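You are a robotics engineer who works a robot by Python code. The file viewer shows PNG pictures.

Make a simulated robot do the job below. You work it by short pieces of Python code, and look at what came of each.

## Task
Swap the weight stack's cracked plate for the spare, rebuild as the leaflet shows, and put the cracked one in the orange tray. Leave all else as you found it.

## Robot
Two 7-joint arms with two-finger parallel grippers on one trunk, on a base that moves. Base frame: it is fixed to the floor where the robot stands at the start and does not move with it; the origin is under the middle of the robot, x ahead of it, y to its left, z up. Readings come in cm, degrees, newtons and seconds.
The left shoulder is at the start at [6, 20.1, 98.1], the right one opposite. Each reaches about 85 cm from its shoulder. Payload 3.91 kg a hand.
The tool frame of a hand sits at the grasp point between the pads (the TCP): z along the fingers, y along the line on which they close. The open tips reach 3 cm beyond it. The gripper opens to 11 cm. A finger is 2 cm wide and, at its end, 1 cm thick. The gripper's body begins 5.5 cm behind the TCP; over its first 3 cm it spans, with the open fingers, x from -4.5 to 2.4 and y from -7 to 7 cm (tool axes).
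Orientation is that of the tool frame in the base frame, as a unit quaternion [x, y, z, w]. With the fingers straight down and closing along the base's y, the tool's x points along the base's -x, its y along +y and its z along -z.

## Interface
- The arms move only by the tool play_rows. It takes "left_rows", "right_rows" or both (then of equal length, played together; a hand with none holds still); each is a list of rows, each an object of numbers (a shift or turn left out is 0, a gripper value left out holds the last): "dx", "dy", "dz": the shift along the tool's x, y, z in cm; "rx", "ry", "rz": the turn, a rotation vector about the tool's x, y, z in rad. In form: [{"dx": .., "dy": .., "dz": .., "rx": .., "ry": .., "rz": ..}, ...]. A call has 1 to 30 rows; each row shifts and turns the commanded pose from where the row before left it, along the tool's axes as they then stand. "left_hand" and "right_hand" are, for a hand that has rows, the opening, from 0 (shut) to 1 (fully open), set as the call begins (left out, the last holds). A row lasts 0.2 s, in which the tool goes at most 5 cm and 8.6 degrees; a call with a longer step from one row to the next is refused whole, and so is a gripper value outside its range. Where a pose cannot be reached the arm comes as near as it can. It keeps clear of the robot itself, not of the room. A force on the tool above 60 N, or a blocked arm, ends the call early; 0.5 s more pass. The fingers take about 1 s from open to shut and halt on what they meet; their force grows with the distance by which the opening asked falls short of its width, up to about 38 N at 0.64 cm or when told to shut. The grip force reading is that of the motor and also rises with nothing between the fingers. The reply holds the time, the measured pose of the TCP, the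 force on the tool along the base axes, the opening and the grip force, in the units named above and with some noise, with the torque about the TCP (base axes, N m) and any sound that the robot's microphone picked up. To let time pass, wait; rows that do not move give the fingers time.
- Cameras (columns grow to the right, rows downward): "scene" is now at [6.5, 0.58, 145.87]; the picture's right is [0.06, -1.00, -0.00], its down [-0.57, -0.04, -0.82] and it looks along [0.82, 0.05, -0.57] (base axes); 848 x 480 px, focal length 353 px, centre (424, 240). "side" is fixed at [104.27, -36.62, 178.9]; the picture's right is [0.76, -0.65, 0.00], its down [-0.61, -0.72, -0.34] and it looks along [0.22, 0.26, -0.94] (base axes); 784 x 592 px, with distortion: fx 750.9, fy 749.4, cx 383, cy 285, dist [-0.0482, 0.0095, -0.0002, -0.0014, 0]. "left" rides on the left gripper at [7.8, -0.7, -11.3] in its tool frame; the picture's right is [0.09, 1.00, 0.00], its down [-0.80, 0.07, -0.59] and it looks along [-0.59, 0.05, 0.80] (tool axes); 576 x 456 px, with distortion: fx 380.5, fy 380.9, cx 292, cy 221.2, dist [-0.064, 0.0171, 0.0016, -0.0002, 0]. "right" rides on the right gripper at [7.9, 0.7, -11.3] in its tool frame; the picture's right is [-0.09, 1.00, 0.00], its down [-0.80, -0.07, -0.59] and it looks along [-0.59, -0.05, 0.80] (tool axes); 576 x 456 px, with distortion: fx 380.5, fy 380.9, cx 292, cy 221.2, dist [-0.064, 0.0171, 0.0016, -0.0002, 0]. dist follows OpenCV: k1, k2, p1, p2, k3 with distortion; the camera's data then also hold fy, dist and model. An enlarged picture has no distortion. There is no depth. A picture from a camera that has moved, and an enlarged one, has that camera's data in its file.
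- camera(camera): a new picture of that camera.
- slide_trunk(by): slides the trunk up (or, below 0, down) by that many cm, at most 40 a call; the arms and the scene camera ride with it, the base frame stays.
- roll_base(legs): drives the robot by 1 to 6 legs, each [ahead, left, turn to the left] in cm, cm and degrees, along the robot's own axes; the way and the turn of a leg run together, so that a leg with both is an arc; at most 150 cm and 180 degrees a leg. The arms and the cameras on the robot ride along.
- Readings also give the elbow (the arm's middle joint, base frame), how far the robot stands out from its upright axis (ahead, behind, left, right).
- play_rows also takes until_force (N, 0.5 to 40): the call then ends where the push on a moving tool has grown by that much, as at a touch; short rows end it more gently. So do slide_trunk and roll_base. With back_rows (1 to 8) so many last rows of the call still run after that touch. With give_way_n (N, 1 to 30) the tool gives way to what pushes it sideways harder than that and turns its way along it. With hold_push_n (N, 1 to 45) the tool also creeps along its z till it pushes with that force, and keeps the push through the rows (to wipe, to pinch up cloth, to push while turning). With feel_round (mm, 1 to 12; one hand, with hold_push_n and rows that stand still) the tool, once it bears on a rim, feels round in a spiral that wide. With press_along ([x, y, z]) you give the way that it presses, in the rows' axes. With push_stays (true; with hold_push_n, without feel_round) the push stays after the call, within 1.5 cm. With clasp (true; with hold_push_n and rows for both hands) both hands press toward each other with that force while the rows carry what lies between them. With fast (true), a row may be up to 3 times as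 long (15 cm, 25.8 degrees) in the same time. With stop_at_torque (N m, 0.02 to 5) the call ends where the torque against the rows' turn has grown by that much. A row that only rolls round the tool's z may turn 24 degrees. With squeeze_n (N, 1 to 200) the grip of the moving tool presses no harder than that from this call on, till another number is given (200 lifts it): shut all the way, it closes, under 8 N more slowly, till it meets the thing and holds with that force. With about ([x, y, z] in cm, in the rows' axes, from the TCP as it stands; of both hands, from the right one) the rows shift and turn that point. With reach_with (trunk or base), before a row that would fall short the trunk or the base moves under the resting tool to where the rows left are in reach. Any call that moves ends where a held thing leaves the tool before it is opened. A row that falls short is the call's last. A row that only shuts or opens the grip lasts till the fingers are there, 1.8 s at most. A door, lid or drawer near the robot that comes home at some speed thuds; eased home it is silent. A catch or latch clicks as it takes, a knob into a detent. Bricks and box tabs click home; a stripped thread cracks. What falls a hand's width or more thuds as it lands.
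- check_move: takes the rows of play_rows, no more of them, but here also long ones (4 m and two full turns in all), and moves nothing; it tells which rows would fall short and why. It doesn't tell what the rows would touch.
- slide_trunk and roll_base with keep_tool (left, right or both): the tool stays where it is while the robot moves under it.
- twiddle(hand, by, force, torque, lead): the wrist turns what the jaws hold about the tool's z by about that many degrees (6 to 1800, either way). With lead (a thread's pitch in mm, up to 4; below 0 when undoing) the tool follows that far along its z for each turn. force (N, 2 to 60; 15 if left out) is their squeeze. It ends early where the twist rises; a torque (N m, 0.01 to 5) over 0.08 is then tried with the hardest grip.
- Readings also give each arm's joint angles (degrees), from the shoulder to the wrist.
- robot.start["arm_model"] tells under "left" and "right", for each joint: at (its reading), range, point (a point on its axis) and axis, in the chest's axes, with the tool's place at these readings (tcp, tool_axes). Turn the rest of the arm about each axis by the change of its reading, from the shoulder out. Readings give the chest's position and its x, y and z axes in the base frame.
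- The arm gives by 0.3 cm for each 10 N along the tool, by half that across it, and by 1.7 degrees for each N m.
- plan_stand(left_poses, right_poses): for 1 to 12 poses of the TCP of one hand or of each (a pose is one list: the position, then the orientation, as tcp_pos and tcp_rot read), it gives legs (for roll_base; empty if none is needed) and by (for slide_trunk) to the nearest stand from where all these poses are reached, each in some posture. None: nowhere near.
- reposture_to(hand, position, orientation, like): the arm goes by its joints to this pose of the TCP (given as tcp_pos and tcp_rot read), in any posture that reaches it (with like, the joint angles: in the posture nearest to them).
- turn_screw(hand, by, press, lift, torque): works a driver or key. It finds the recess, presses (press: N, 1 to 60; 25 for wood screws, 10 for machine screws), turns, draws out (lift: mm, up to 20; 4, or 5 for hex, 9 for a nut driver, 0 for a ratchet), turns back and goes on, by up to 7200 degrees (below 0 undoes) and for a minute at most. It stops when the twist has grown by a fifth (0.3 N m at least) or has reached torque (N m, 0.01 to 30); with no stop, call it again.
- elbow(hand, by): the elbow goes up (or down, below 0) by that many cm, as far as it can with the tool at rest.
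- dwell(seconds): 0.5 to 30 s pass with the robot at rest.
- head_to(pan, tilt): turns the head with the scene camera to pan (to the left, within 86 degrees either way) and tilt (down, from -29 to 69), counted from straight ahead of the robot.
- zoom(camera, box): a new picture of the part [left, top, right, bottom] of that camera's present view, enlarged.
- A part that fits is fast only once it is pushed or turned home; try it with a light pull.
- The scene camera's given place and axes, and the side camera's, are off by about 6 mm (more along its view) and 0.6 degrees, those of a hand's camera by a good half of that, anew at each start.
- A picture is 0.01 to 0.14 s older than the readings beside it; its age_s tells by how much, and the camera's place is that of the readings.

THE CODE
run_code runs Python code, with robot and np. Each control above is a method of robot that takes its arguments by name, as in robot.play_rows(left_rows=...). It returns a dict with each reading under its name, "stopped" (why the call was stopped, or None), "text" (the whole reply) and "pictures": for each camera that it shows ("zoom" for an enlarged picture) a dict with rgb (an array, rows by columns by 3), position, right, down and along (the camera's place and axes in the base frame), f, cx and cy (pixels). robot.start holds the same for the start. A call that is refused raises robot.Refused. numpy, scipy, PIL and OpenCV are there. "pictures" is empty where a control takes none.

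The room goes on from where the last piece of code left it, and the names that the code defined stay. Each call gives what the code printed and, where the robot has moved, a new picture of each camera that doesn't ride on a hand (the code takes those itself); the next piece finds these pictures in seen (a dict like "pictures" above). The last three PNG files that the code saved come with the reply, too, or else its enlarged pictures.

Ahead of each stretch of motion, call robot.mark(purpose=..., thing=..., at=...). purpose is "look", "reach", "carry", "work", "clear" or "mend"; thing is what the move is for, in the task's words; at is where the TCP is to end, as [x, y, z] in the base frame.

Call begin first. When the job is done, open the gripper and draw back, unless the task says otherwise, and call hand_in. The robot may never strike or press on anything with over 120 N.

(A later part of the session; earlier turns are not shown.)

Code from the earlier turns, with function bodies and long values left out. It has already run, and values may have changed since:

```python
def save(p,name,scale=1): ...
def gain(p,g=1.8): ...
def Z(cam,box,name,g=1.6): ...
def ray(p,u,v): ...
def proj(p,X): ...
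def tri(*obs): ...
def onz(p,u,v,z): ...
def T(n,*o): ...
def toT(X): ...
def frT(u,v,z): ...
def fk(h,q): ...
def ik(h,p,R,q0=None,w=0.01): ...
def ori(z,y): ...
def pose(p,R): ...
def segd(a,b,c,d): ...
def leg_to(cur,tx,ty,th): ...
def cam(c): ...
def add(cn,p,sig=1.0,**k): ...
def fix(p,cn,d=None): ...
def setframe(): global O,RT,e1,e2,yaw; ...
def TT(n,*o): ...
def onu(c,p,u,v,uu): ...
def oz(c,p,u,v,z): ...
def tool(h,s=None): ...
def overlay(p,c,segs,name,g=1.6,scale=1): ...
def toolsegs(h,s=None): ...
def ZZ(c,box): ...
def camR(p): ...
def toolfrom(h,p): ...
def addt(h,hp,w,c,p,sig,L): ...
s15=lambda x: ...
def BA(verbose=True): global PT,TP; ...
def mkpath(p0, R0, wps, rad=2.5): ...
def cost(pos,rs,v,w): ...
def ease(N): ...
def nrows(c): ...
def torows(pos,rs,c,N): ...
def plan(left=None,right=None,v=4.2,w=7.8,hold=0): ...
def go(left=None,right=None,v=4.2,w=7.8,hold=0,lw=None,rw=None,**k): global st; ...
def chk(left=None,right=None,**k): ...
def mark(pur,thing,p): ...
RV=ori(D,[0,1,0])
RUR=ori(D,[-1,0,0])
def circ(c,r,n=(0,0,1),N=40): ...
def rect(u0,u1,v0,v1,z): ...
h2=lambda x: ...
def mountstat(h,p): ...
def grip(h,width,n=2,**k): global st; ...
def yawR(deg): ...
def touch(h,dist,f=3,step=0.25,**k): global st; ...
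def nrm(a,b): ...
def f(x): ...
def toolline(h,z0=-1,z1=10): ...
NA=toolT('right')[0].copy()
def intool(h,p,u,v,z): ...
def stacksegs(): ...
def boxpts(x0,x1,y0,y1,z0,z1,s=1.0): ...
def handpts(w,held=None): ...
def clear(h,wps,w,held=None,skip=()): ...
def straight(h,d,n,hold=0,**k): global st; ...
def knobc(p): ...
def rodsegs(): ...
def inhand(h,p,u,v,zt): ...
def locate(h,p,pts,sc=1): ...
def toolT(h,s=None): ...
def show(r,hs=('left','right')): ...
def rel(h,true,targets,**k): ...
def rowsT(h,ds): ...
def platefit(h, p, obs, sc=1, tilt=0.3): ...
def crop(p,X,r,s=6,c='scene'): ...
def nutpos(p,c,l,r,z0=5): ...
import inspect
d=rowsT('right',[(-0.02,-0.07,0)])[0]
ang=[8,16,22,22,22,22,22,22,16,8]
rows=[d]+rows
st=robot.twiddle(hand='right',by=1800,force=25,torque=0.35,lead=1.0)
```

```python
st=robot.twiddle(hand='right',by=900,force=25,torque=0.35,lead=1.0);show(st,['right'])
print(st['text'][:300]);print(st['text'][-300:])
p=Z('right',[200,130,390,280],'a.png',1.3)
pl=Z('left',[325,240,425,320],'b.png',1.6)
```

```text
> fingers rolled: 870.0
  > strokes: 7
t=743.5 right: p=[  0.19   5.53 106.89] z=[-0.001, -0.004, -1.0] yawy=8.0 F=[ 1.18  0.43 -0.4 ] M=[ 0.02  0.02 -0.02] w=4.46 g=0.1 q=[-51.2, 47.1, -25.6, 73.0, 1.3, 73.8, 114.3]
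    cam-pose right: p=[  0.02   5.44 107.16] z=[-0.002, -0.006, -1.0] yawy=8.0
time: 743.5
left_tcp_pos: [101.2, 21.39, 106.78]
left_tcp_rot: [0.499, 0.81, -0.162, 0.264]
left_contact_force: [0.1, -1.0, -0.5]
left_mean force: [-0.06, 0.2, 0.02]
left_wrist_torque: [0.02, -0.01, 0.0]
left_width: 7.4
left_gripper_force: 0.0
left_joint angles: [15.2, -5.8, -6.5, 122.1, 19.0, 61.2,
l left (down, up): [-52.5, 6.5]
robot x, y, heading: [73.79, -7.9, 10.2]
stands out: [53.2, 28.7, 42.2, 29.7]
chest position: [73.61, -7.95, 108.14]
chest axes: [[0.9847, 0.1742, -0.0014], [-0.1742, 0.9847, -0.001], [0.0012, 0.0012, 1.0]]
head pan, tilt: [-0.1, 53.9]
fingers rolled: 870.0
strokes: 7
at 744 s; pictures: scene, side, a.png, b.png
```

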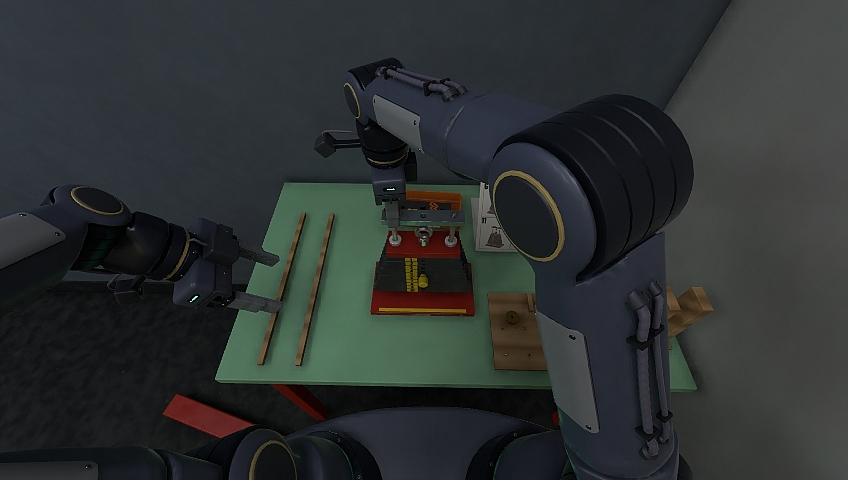

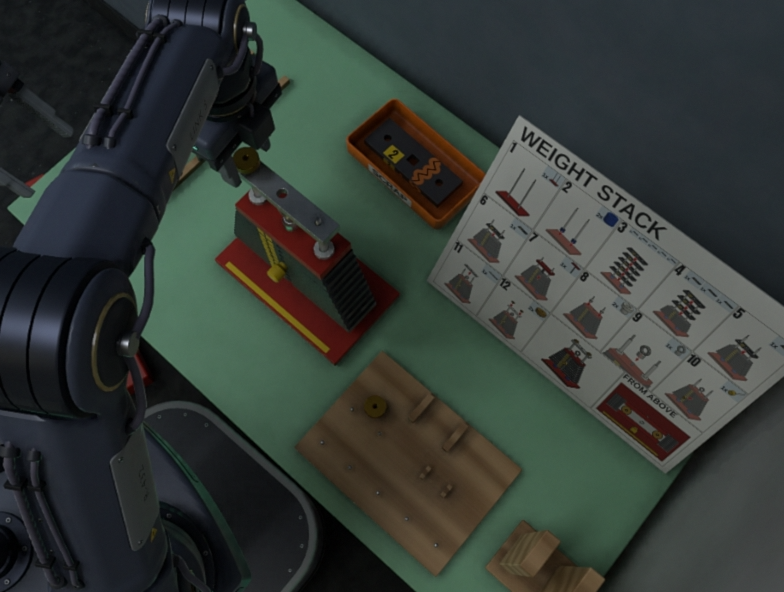

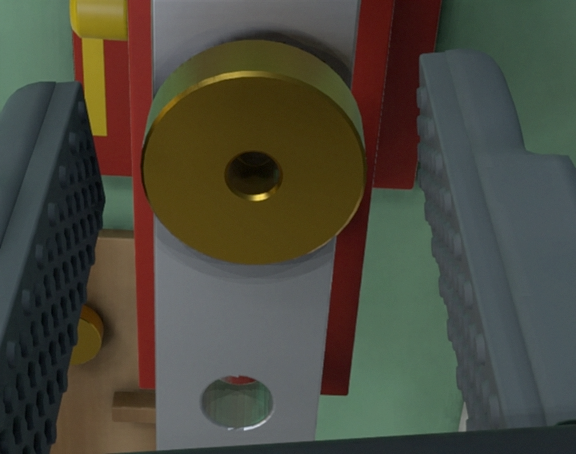

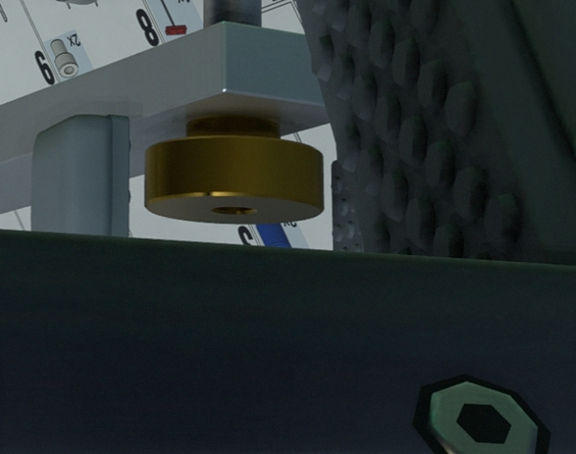

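```python
print({k:v for k,v in st.items() if k not in('pictures','text')})
pl=Z('left',[352,255,382,283],'b.png',2.2)
```

```text
{'stopped': None, 'time': 743.5, 'left_tcp_pos': [101.2, 21.39, 106.78], 'left_tcp_rot': [0.499, 0.81, -0.162, 0.264], 'left_contact_force': [0.1, -1.0, -0.5], 'left_mean force': [-0.06, 0.2, 0.02], 'left_wrist_torque': [0.02, -0.01, 0.0], 'left_width': 7.4, 'left_gripper_force': 0.0, 'left_joint angles': [15.2, -5.8, -6.5, 122.1, 19.0, 61.2, -105.7], 'left_elbow': [70.79, 22.77, 140.06], 'right_tcp_pos': [119.3, 5.54, 106.89], 'right_tcp_rot': [0.598, 0.801, -0.002, 0.001], 'right_contact_force': [1.1, 0.6, -0.4], 'right_mean force': [-0.21, -0.11, -0.31], 'right_wrist_torque': [0.02, 0.02, -0.02], 'right_width': 4.46, 'right_gripper_force': 0.1, 'right_joint angles': [-51.2, 47.1, -25.6, 73.0, 1.3, 73.8, 114.3], 'right_elbow': [96.65, -14.03, 136.17], 'trunk travel left (down, up)': [-52.5, 6.5], 'robot x, y, heading': [73.79, -7.9, 10.2], 'stands out': [53.2, 28.7, 42.2, 29.7], 'chest position': [73.61, -7.95, 108.14], 'chest axes': [[0.9847, 0.1742, -0.0014], [-0.1742, 0.9847, -0.001], [0.0012, 0.0012, 1.0]], 'head pan, tilt': [-0.1, 53.9], 'fingers rolled': 870.0, 'strokes': 7}
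at 744 s; pictures: b.png
```

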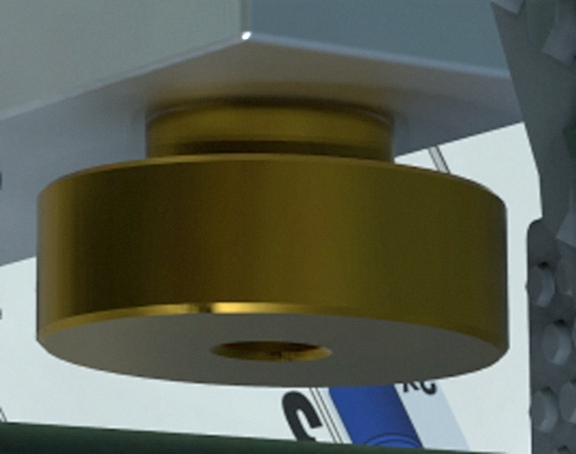

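```python
grip('right',0,n=2,squeeze_n=200)
rows=[dict(rz=float(np.radians(6)))]*12
st=robot.play_rows(right_rows=rows,stop_at_torque=0.4,right_hand=0);show(st,['right'])
print({k:v for k,v in st.items() if k not in('pictures','text') and not k.startswith('left')})
pl=Z('left',[325,240,425,320],'b.png',1.6)
p=Z('right',[200,130,390,280],'a.png',1.3)
```

```text
> right joints allow a turn about the tool's z of: [90.0, -320.0]
t=745.0 right: p=[  0.18   5.53 106.93] z=[-0.006, -0.008, -1.0] yawy=7.9 F=[1.57 2.39 2.1 ] M=[-0.06  0.16 -0.05] w=2.82 g=38.2 q=[-51.1, 47.2, -25.6, 72.8, 1.3, 74.1, 114.3]
    cam-pose right: p=[  0.01   5.44 107.19] z=[-0.004, -0.007, -1.0] yawy=8.0
STOPPED: stopped in row 3 (right hand): the torque grew by the amount asked; the commanded pose is now the measured one
  > right joints allow a turn about the tool's z of: [90.0, -320.0]
  > stopped in row 3 (right hand): the torque grew by the amount asked; the commanded pose is now the measured one
t=745.9 right: p=[  0.06   5.37 107.01] z=[-0.0, -0.006, -1.0] yawy=4.7 F=[-0.69  0.1  -0.4 ] M=[-0.    0.1  -0.19] w=2.8 g=38.2 q=[-51.7, 47.1, -26.5, 73.2, 1.7, 73.8, 117.3]
    cam-pose right: p=[  0.03   5.22 107.12] z=[0.001, -0.008, -1.0] yawy=4.6
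{'stopped': 'stopped in row 3 (right hand): the torque grew by the amount asked; the commanded pose is now the measured one', 'time': 745.9, 'right_tcp_pos': [119.2, 5.36, 107.01], 'right_tcp_rot': [0.621, 0.784, -0.002, 0.002], 'right_contact_force': [-0.7, 0.0, -0.4], 'right_wrist_torque': [-0.02, 0.1, -0.19], 'right_width': 2.8, 'right_gripper_force': 38.2, 'right_joint angles': [-51.7, 47.1, -26.5, 73.2, 1.7, 73.8, 117.3], 'right_elbow': [96.25, -13.99, 136.45], "right joints allow a turn about the tool's z of": [90.0, -320.0], 'trunk travel left (down, up)': [-52.5, 6.5], 'robot x, y, heading': [73.79, -7.9, 10.2], 'stands out': [53.1, 28.7, 42.2, 29.7], 'chest position': [73.6, -7.95, 108.14], 'chest axes': [[0.9847, 0.1741, -0.0013], [-0.1741, 0.9847, -0.001], [0.0011, 0.0013, 1.0]], 'head pan, tilt': [-0.1, 53.9], 'stopped in row 3 (right hand)': 'the torque grew by the amount asked; the commanded pose is now the measured one'}
at 746 s; pictures: scene, side, b.png, a.png
```

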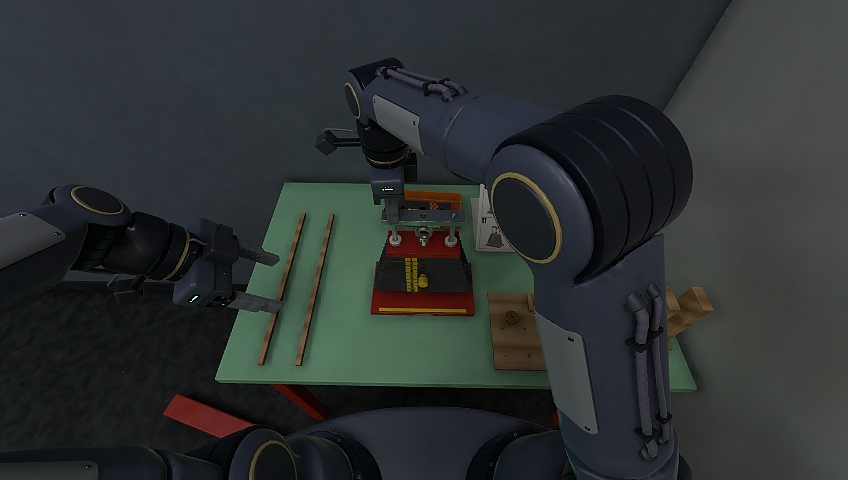

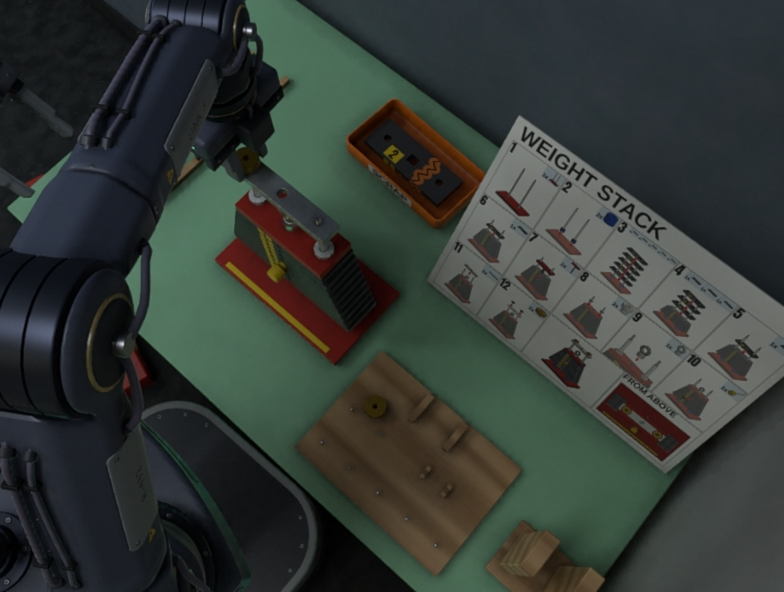

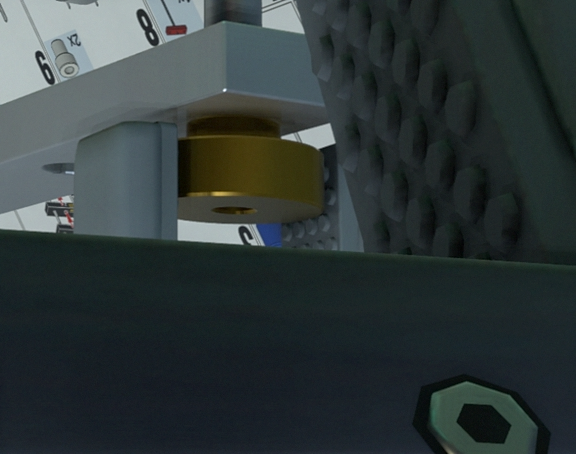

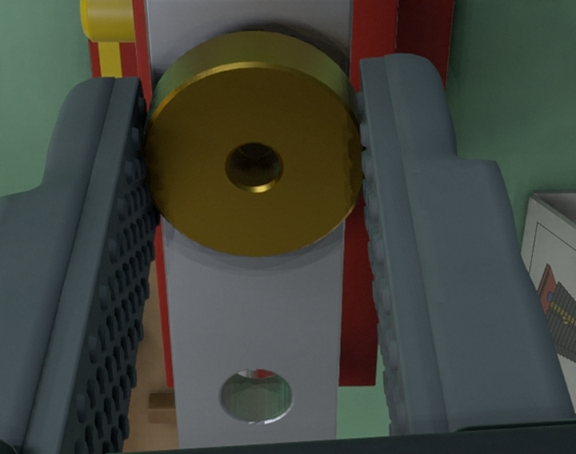

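```python
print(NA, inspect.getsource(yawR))
ps=Z('side',[355,385,395,425],'a.png',2.0)
p0,R0=toolT('right')
def yawof(R): return np.degrees(np.arctan2(R[1,1],R[0,1]))
for d in (0,90,-90,180): print(d,yawof(yawR(d)))
print(yawof(RUR),yawof(RV),yawof(R0))
```

```text
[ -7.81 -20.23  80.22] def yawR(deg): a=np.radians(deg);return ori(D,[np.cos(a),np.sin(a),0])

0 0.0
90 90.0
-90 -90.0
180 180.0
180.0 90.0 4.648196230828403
at 746 s; pictures: a.png
```

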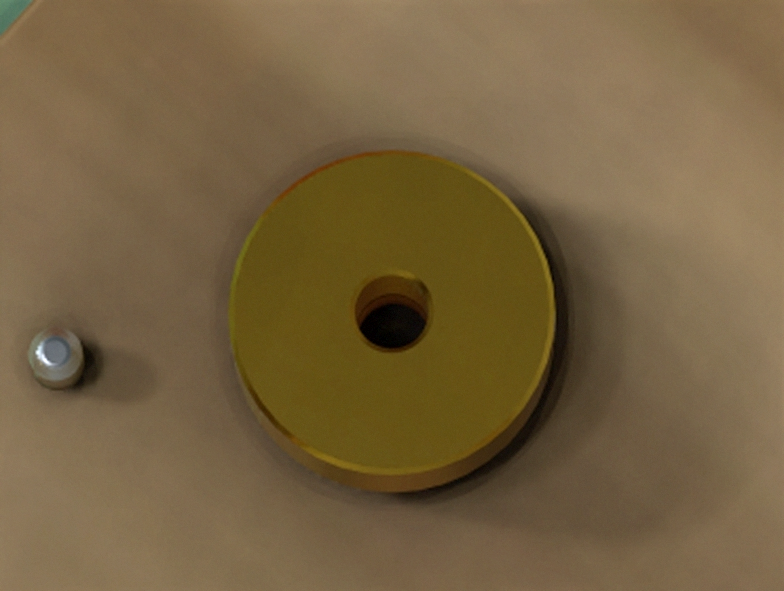

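```python
na=oz('side',ps,392,311,78.2);print(na)
p0,R0=toolT('right')
wps=[((p0[0],p0[1],112.5),R0,2),((-3,-5,113),yawR(90),5),((-7.8,-20.35,108),yawR(170),7),((-7.8,-20.35,92),RUR,2),((-7.8,-20.35,83.5),RUR,0)]
clear('right',wps,4.4)
chk(right=wps)
```

```text
[ -7.82 -20.23  78.2 ]
{('fing', 'board'): (np.float64(1.3), 5.0), ('fing', 'rodL'): (np.float64(1.64), 0.08)}
Traceback (most recent call last):
  File "code124", line 5, in <module>
    chk(right=wps)
    ~~~^^^^^^^^^^^
  File "code20", line 65, in chk
    a=plan(left,right,**k);print(len(next(iter(a.values()))),'rows:',robot.check_move(**a)['text'])
                                                                     ~~~~~~~~~~~~~~~~^^^^^
Refused: the rows must be a list of 1 to 30 entries
at 746 s; pictures: none, as the robot has not moved
```

```python
wps=[((p0[0],p0[1],112.5),yawR(12),2.5),((-3,-5,113),yawR(55),5),((-7.8,-20.3,108),yawR(118),7),((-7.8,-20.3,91),yawR(176),2),((-7.8,-20.3,83.5),RUR,0)]
clear('right',wps,4.4)
a=plan(None,wps,4.4,8.2,0);print(len(a['right_rows']))
if len(a['right_rows'])<=30: print(robot.check_move(**a)['text'])
```

```text
{('fing', 'board'): (np.float64(1.3), 5.0), ('fing', 'rodL'): (np.float64(1.64), 0.12)}
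26
every row is in reach
at 746 s; pictures: scene, side
```

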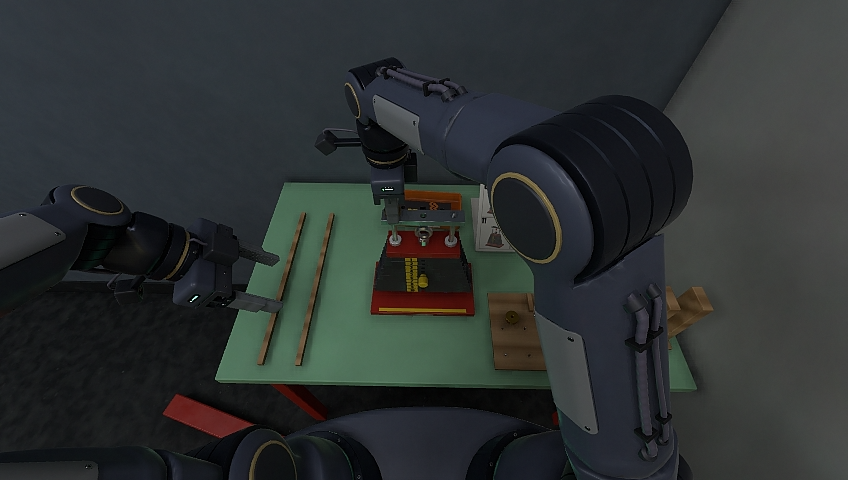

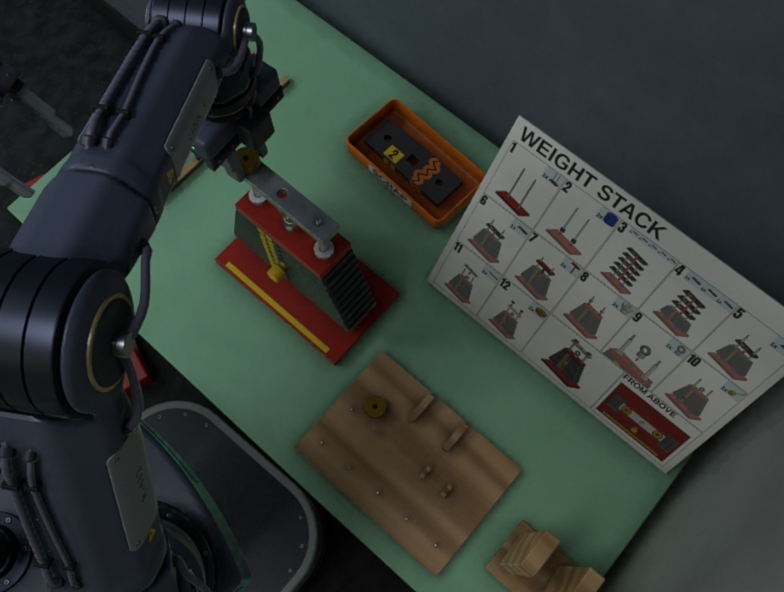

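```python
mark('clear','left thumb nut',tuple(p0))
grip('right',4.4,n=1)
if st['right_width']>4.0:
    mark('reach','right thumb nut',(-7.8,-20.3,79.95))
    go(right=wps,v=4.4,w=8.2)
p=Z('right',[200,90,390,240],'a.png',1.3)
pl=Z('left',[325,240,425,320],'b.png',1.6)
```

```text
> right joints allow a turn about the tool's z of: [90.0, -320.0]
t=746.6 right: p=[  0.07   5.37 107.04] z=[-0.0, -0.008, -1.0] yawy=5.1 F=[-0.37 -0.45  0.2 ] M=[ 0.01 -0.01 -0.01] w=4.42 g=0.0 q=[-51.6, 47.2, -26.4, 73.0, 1.6, 73.9, 116.9]
    cam-pose right: p=[  0.04   5.33 107.02] z=[-0.002, -0.008, -1.0] yawy=5.0
  > right joints allow a turn about the tool's z of: [320.0, -140.0]
t=752.8 right: p=[ -7.7  -20.12  83.24] z=[0.003, 0.005, -1.0] yawy=-179.8 F=[0.51 0.02 0.  ] M=[0.01 0.02 0.  ] w=4.42 g=0.0 q=[-7.3, 41.9, -11.8, 119.0, -33.2, 22.3, -59.0]
    cam-pose right: p=[ -7.74 -20.05  83.45] z=[0.0, 0.005, -1.0] yawy=-179.9
at 753 s; pictures: scene, side, a.png, b.png
```

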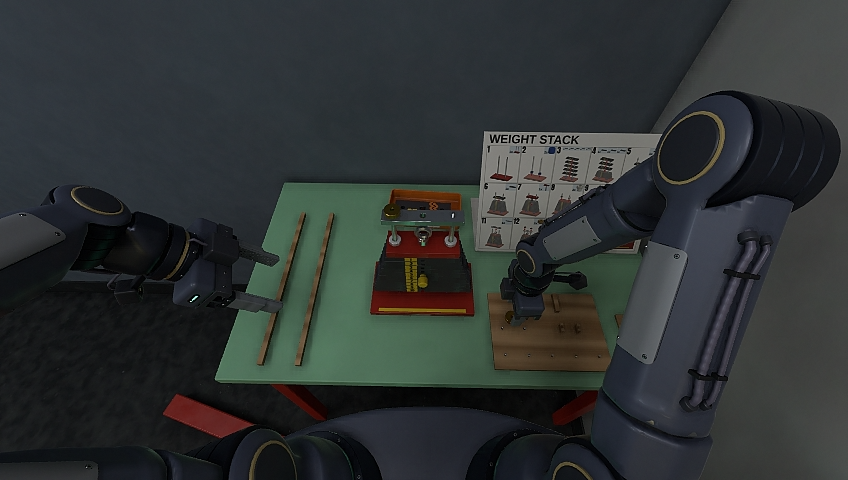

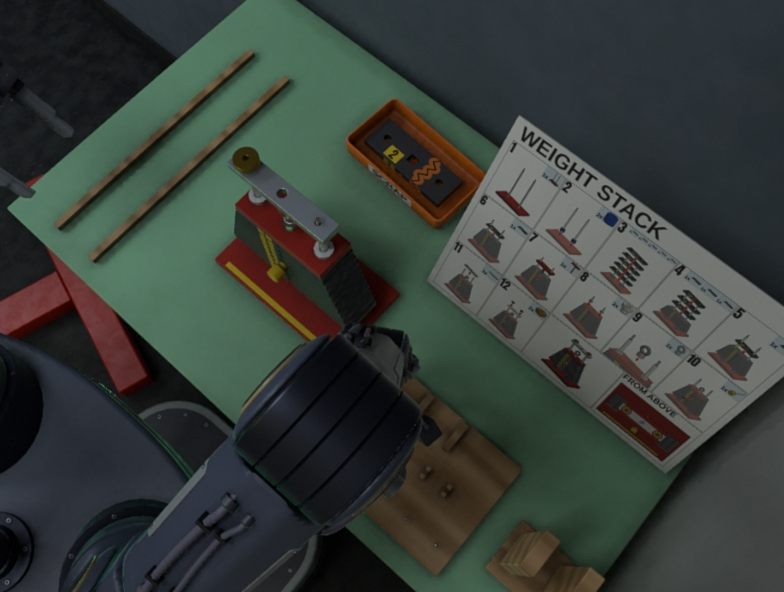

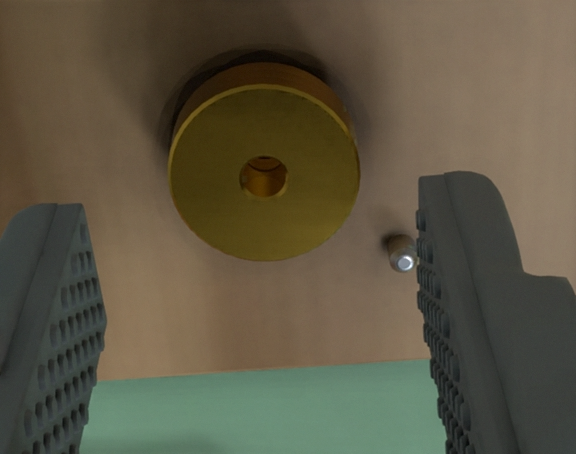

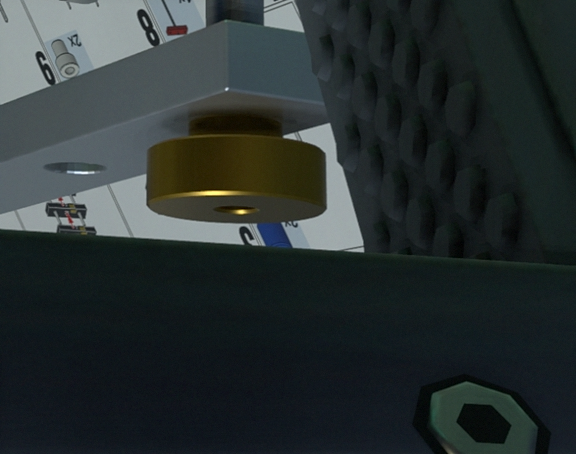

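```python
n=nutpos(p,(264,178),(168,170),(360.5,174));print(n)
p0,R0=toolT('right');print(p0)
for z in (5.0,5.15,5.3):print(inhand('right',p,264,178,z))
print(oz('right',p,264,178,78.2))
```

```text
[0.11 0.1  5.16]
[ -7.71 -20.09  83.32]
[0.18 0.11 5.  ]
[0.11 0.1  5.15]
[0.04 0.09 5.3 ]
[ -7.84 -20.09  78.2 ]
at 753 s; pictures: none, as the robot has not moved
```

```python
ww=np.diff(ease(5)[0])
rows=[dict(dx=float(0.1*x),dy=float(0.08*x),dz=float(3.35*x)) for x in ww]
st=robot.play_rows(right_rows=rows,until_force=6);show(st,['right'])
p=Z('right',[200,130,390,280],'a.png',1.3)
```

```text
> right joints allow a turn about the tool's z of: [320.0, -140.0]
t=754.7 right: p=[ -7.79 -20.32  80.06] z=[0.003, 0.005, -1.0] yawy=-179.8 F=[ 1.09 -0.16  0.1 ] M=[-0.04 -0.    0.03] w=4.42 g=0.1 q=[-7.2, 48.0, -14.0, 118.0, -34.7, 16.8, -57.4]
    cam-pose right: p=[ -7.8  -20.19  80.17] z=[0.001, 0.005, -1.0] yawy=-179.9
at 755 s; pictures: scene, side, a.png
```

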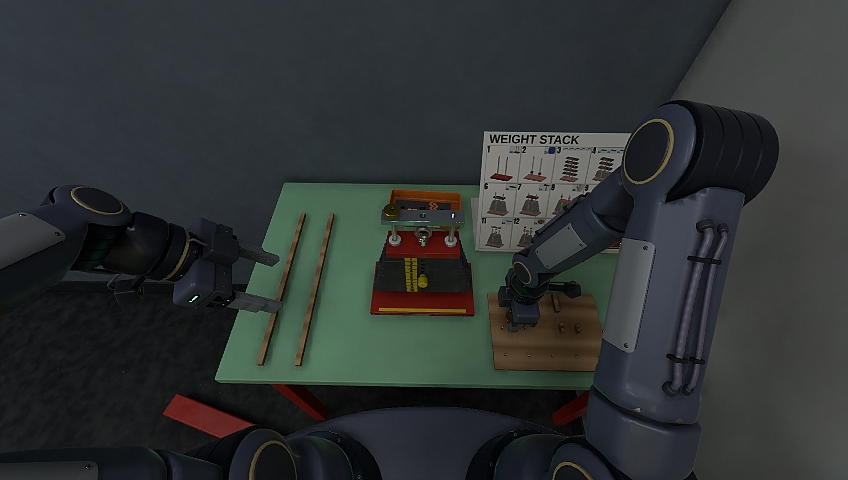

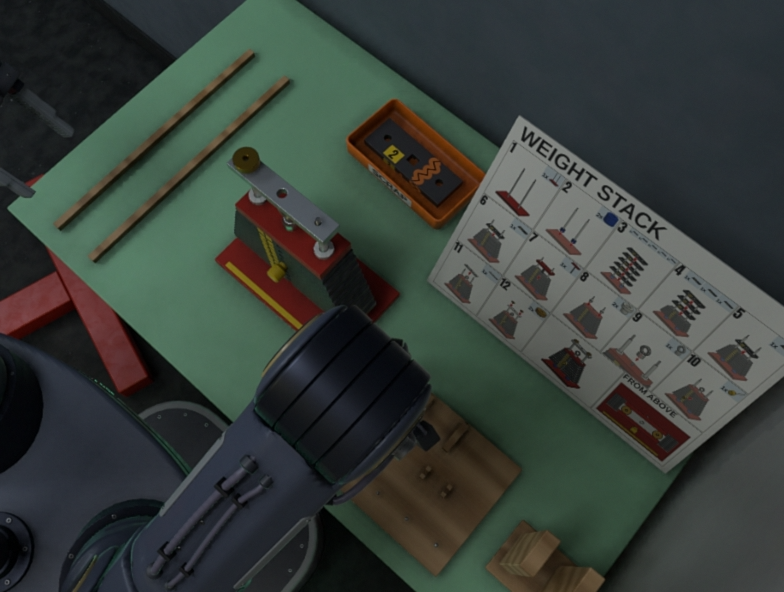

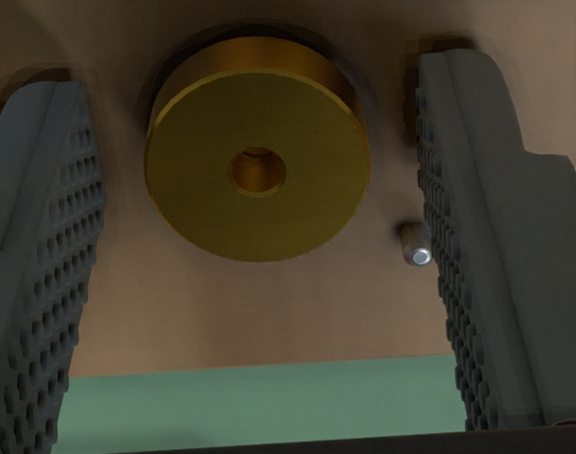

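```python
grip('right',0,n=3,squeeze_n=25)
pg=Z('right',[200,130,390,280],'c.png',1.3)
if 2.8<st['right_width']<3.05:
    mark('carry','right thumb nut onto the right rod',(0,-5.5,107.45))
    straight('right',(0,0,2.5),4,right_hand=0)
    if not st['stopped'] and st['right_width']>2.8:
        p0,R0=toolT('right')
        wps=[((p0[0],p0[1],100),RUR,7),((-3.5,-13,112),RUR,4),((0,-5.5,112),RUR,2),((0,-5.5,109.8),RUR,0)]
        clear('right',wps,3.0)
        go(right=wps,v=3.8,right_hand=0)
p=Z('right',[200,110,390,260],'a.png',1.3)
ps=Z('scene',[435,190,475,226],'b.png',2.0)
```

```text
> right joints allow a turn about the tool's z of: [320.0, -140.0]
t=756.4 right: p=[ -7.81 -20.34  80.03] z=[0.002, 0.001, -1.0] yawy=180.0 F=[-0.69  0.81  1.2 ] M=[-0.01  0.03  0.02] w=2.93 g=22.6 q=[-7.2, 48.0, -14.1, 118.0, -34.8, 16.8, -57.3]
    cam-pose right: p=[ -7.82 -20.2   80.14] z=[0.001, 0.004, -1.0] yawy=-179.9
  > right joints allow a turn about the tool's z of: [320.0, -140.0]
t=757.6 right: p=[ -7.78 -20.19  82.55] z=[0.004, 0.001, -1.0] yawy=-179.8 F=[1.29 0.51 0.1 ] M=[-0.03  0.    0.03] w=2.93 g=22.8 q=[-7.4, 43.3, -12.4, 119.1, -33.9, 20.8, -58.3]
    cam-pose right: p=[ -7.76 -20.17  82.53] z=[0.002, 0.003, -1.0] yawy=-180.0
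{('fing', 'board'): (np.float64(0.33), 0.0), ('fing', 'rodR'): (np.float64(2.37), 4.0)}
  > right joints allow a turn about the tool's z of: [280.0, -130.0]
t=760.8 right: p=[  0.1   -5.71 109.76] z=[0.005, 0.004, -1.0] yawy=-180.0 F=[ 0.13  0.18 -0.8 ] M=[ 0.01 -0.   -0.01] w=2.93 g=22.4 q=[-25.3, 31.3, 2.9, 83.2, -19.8, 75.8, -54.1]
    cam-pose right: p=[  0.04  -5.64 109.74] z=[0.003, 0.003, -1.0] yawy=-179.8
at 761 s; pictures: scene, side, c.png, a.png, b.png
```

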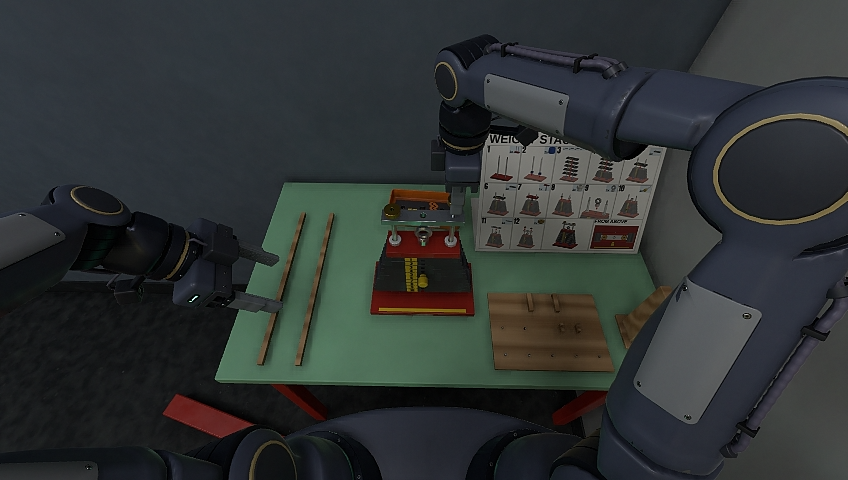

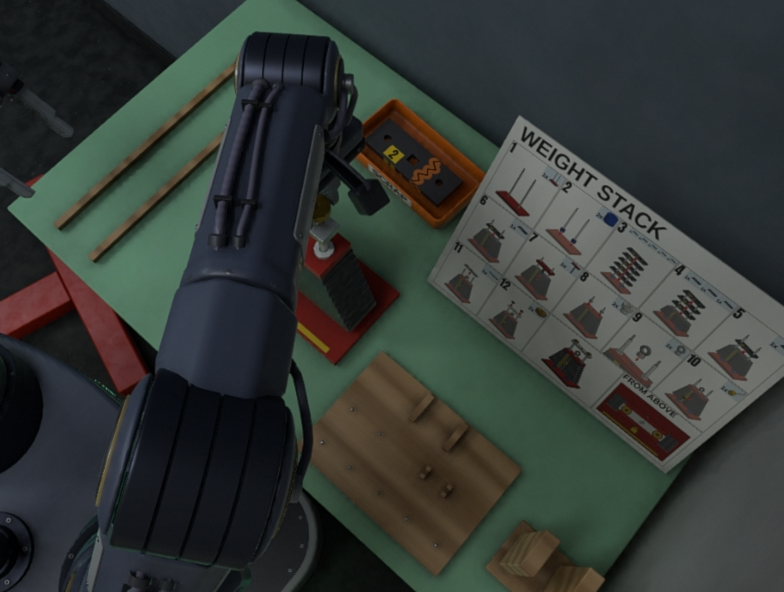

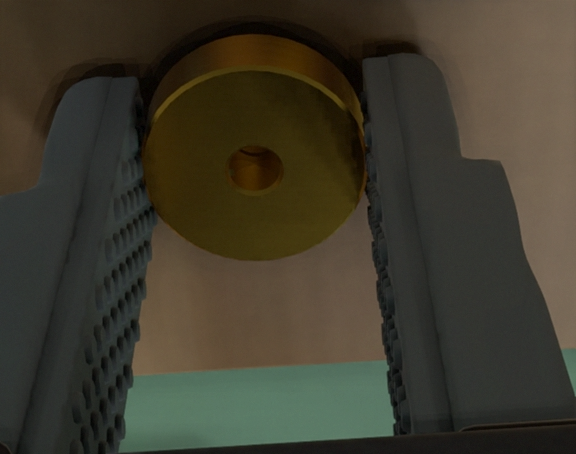

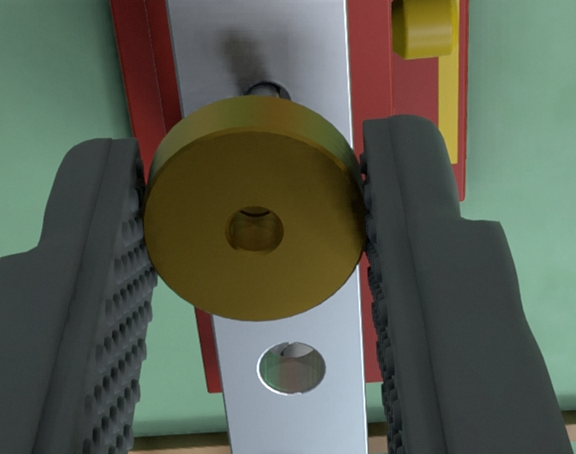

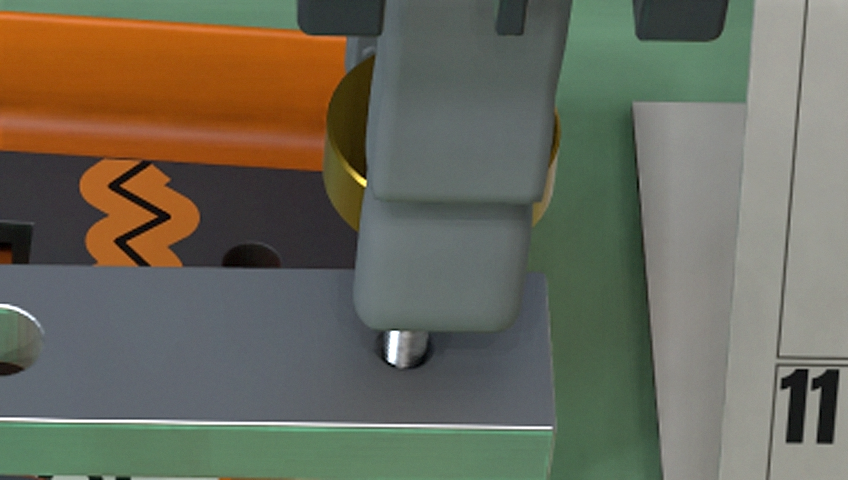

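```python
p2=Z('right',[265,125,310,160],'a.png',1.3)
print('stud scene',oz('scene',ps,404.5,347,103.7))
a=oz('scene',ps,327,118,107.9);b=oz('scene',ps,560,122,107.9);print('nut scene',a,b,(a+b)/2)
print('nut in hand',inhand('right',p,254.5,231,1.85))
print('hole in hand',inhand('right',p,266,102,109.75-103.7))
pl=Z('left',[270,240,370,320],'b.png',1.6)
```

```text
stud scene [ -0.09  -5.5  103.7 ]
nut scene [  0.17  -4.21 107.9 ] [  0.16  -7.2  107.9 ] [  0.17  -5.7  107.9 ]
nut in hand [ 0.04 -0.    1.85]
hole in hand [-0.06  0.11  6.05]
at 761 s; pictures: a.png, b.png
```

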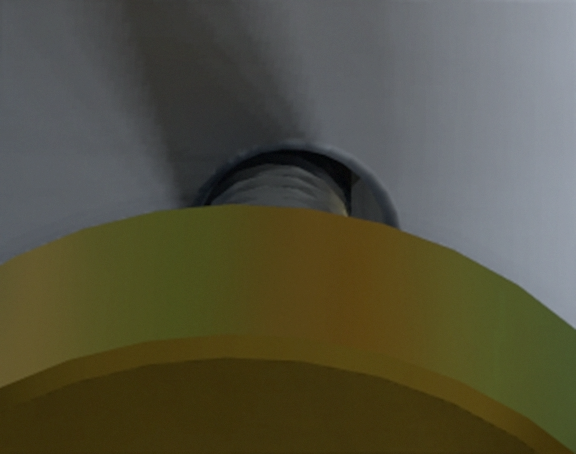

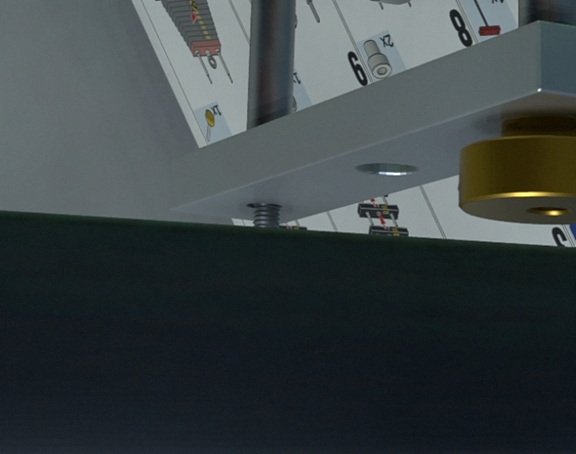

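```python
rows=rowsT('right',[(-0.03,0.08,-0.35),(-0.02,0.06,-0.45),(0,0,-0.4),(0,0,-0.3)]+[(0,0,-0.15)]*8)
st=robot.play_rows(right_rows=rows,until_force=3,right_hand=0);show(st,['right'])
p=Z('right',[200,130,390,280],'a.png',1.3)
pl=Z('left',[290,255,350,300],'b.png',1.6)
ps=Z('scene',[435,195,475,231],'c.png',2.0)
```

```text
STOPPED: stopped in row 12 (right hand): the force on the tool changed by as much as was asked; the commanded pose now lies on the row's line, as far along as the tool got
  > right joints allow a turn about the tool's z of: [280.0, -130.0]
  > stopped in row 12 (right hand): the force on the tool changed by as much as was asked; the commanded pose now lies on the row's line, as far along as the tool got
t=763.9 right: p=[ -0.01  -5.45 107.3 ] z=[0.003, 0.003, -1.0] yawy=-180.0 F=[-0.45 -1.65 -0.5 ] M=[0.01 0.02 0.01] w=2.93 g=22.4 q=[-24.8, 32.7, 2.7, 85.7, -20.2, 72.0, -53.4]
    cam-pose right: p=[ -0.06  -5.38 107.35] z=[0.002, 0.002, -1.0] yawy=-179.9
at 764 s; pictures: scene, side, a.png, b.png, c.png
```

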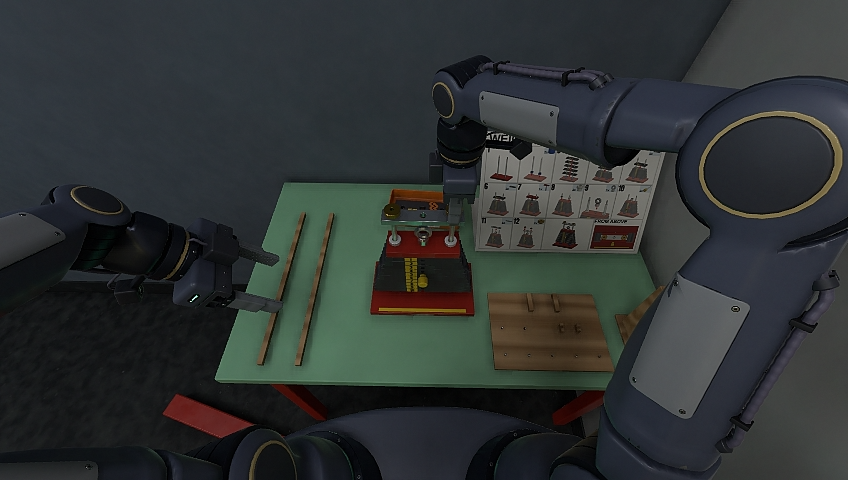

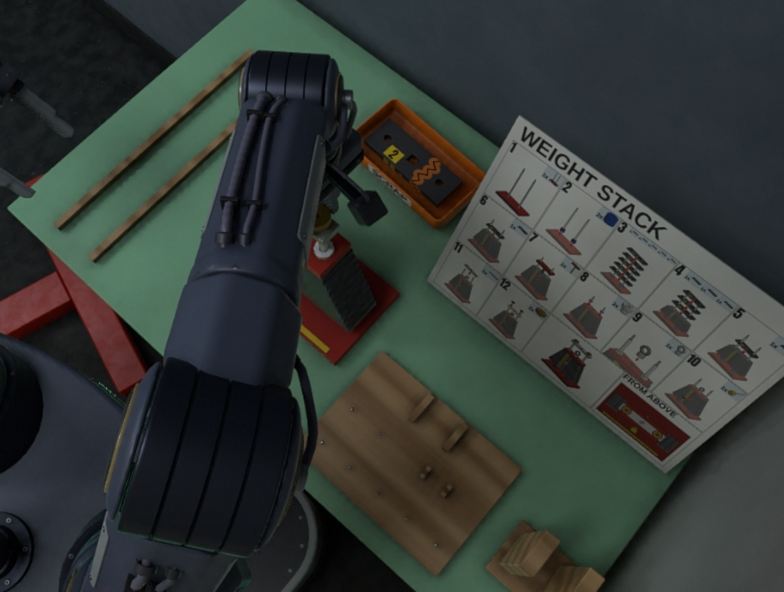

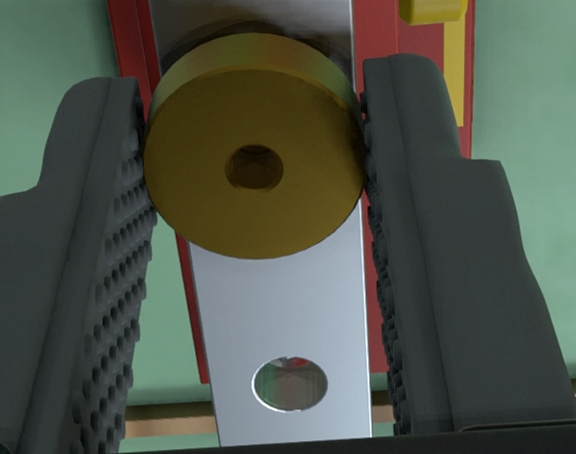

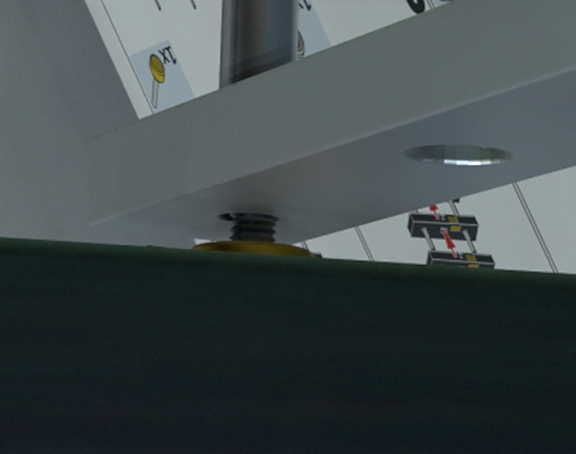

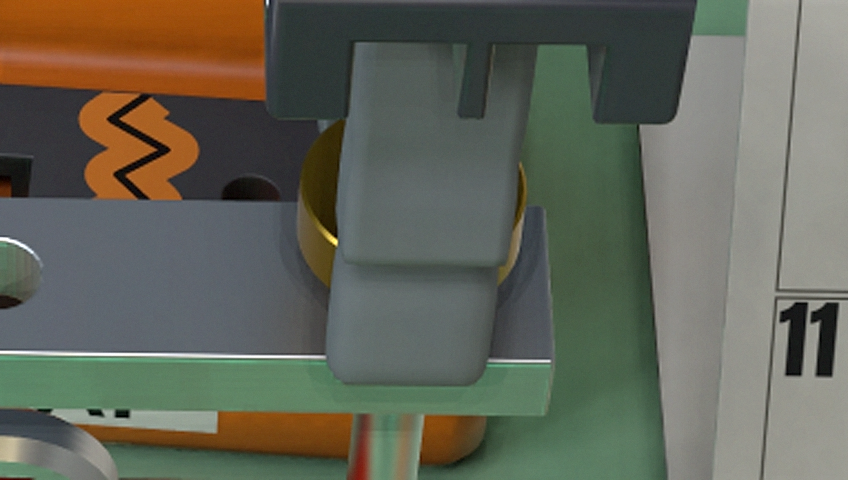

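```python
mark('work','screw the right thumb nut on',(0,-5.5,107.0))
ang=[8,16,22,22,22,22,22,22,16,8]
rows=[dict(rz=float(np.radians(a))) for a in ang]
st=robot.play_rows(right_rows=rows,hold_push_n=4,stop_at_torque=0.3,right_hand=0);show(st,['right'])
p=Z('right',[200,130,390,280],'a.png',1.3)
pl=Z('left',[290,255,350,300],'b.png',1.6)
```

```text
> right joints allow a turn about the tool's z of: [100.0, -310.0]
t=766.5 right: p=[  0.06  -5.5  107.32] z=[0.001, -0.002, -1.0] yawy=-0.0 F=[-1.61 -6.64  4.  ] M=[-0.2   0.05 -0.01] w=2.93 g=22.3 q=[-50.0, 37.2, -35.9, 85.6, 1.9, 69.6, 109.5]
    cam-pose right: p=[  0.06  -5.62 107.45] z=[-0.001, -0.001, -1.0] yawy=-0.0
at 766 s; pictures: scene, side, a.png, b.png
```

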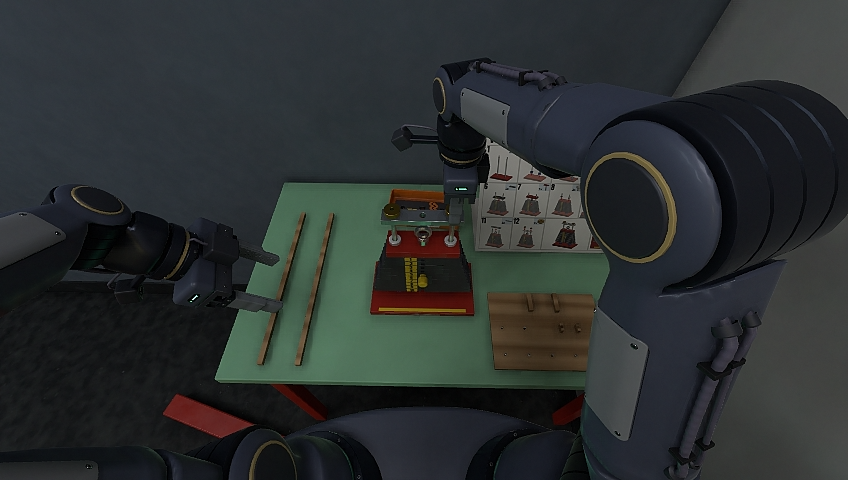

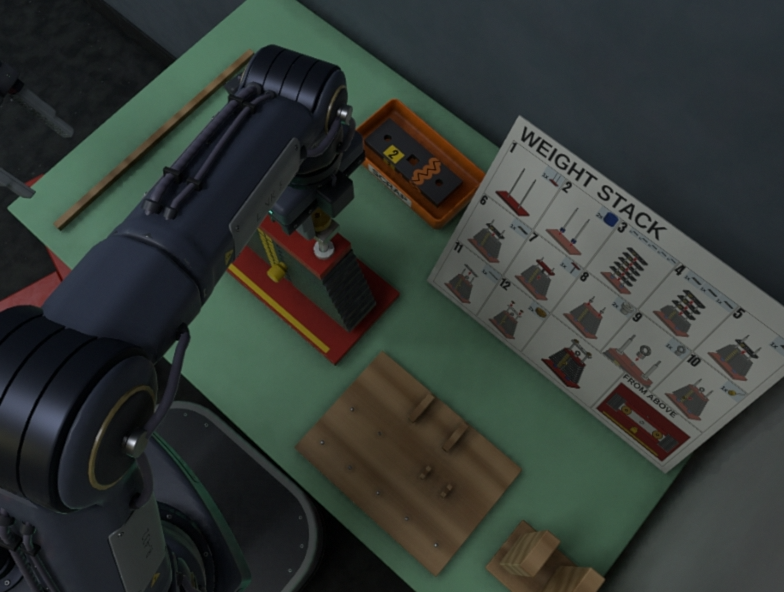

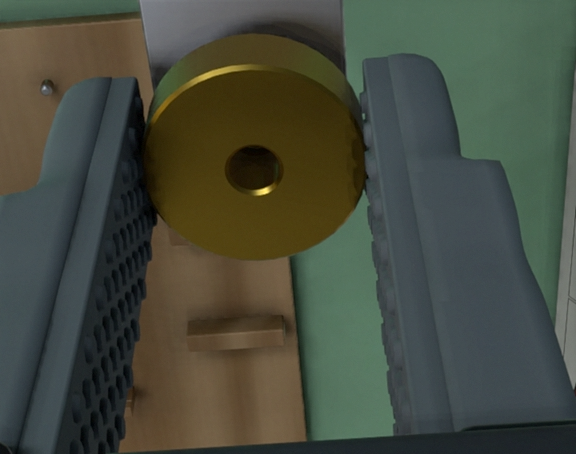

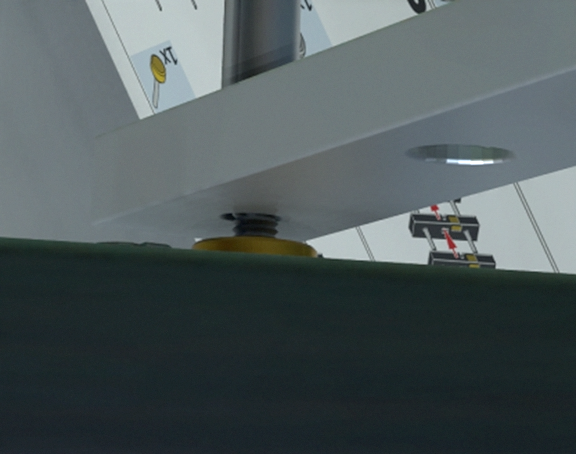

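```python
st=robot.twiddle(hand='right',by=1500,force=25,torque=0.35,lead=1.0);show(st,['right'])
print(st['stopped'])
p=Z('right',[200,130,390,280],'a.png',1.3)
pl=Z('left',[290,255,350,300],'b.png',1.6)
```

```text
> fingers rolled: 980.0
  > strokes: 6
t=827.6 right: p=[  0.05  -5.5  106.94] z=[0.002, 0.008, -1.0] yawy=-80.6 F=[-0.21 -0.07 -0.1 ] M=[-0.01 -0.01 -0.01] w=4.49 g=0.0 q=[-64.2, 48.8, -64.4, 86.3, 24.8, 72.6, 172.4]
    cam-pose right: p=[ -0.06  -5.54 107.12] z=[0.002, 0.01, -1.0] yawy=-80.6
None
at 828 s; pictures: scene, side, a.png, b.png
```

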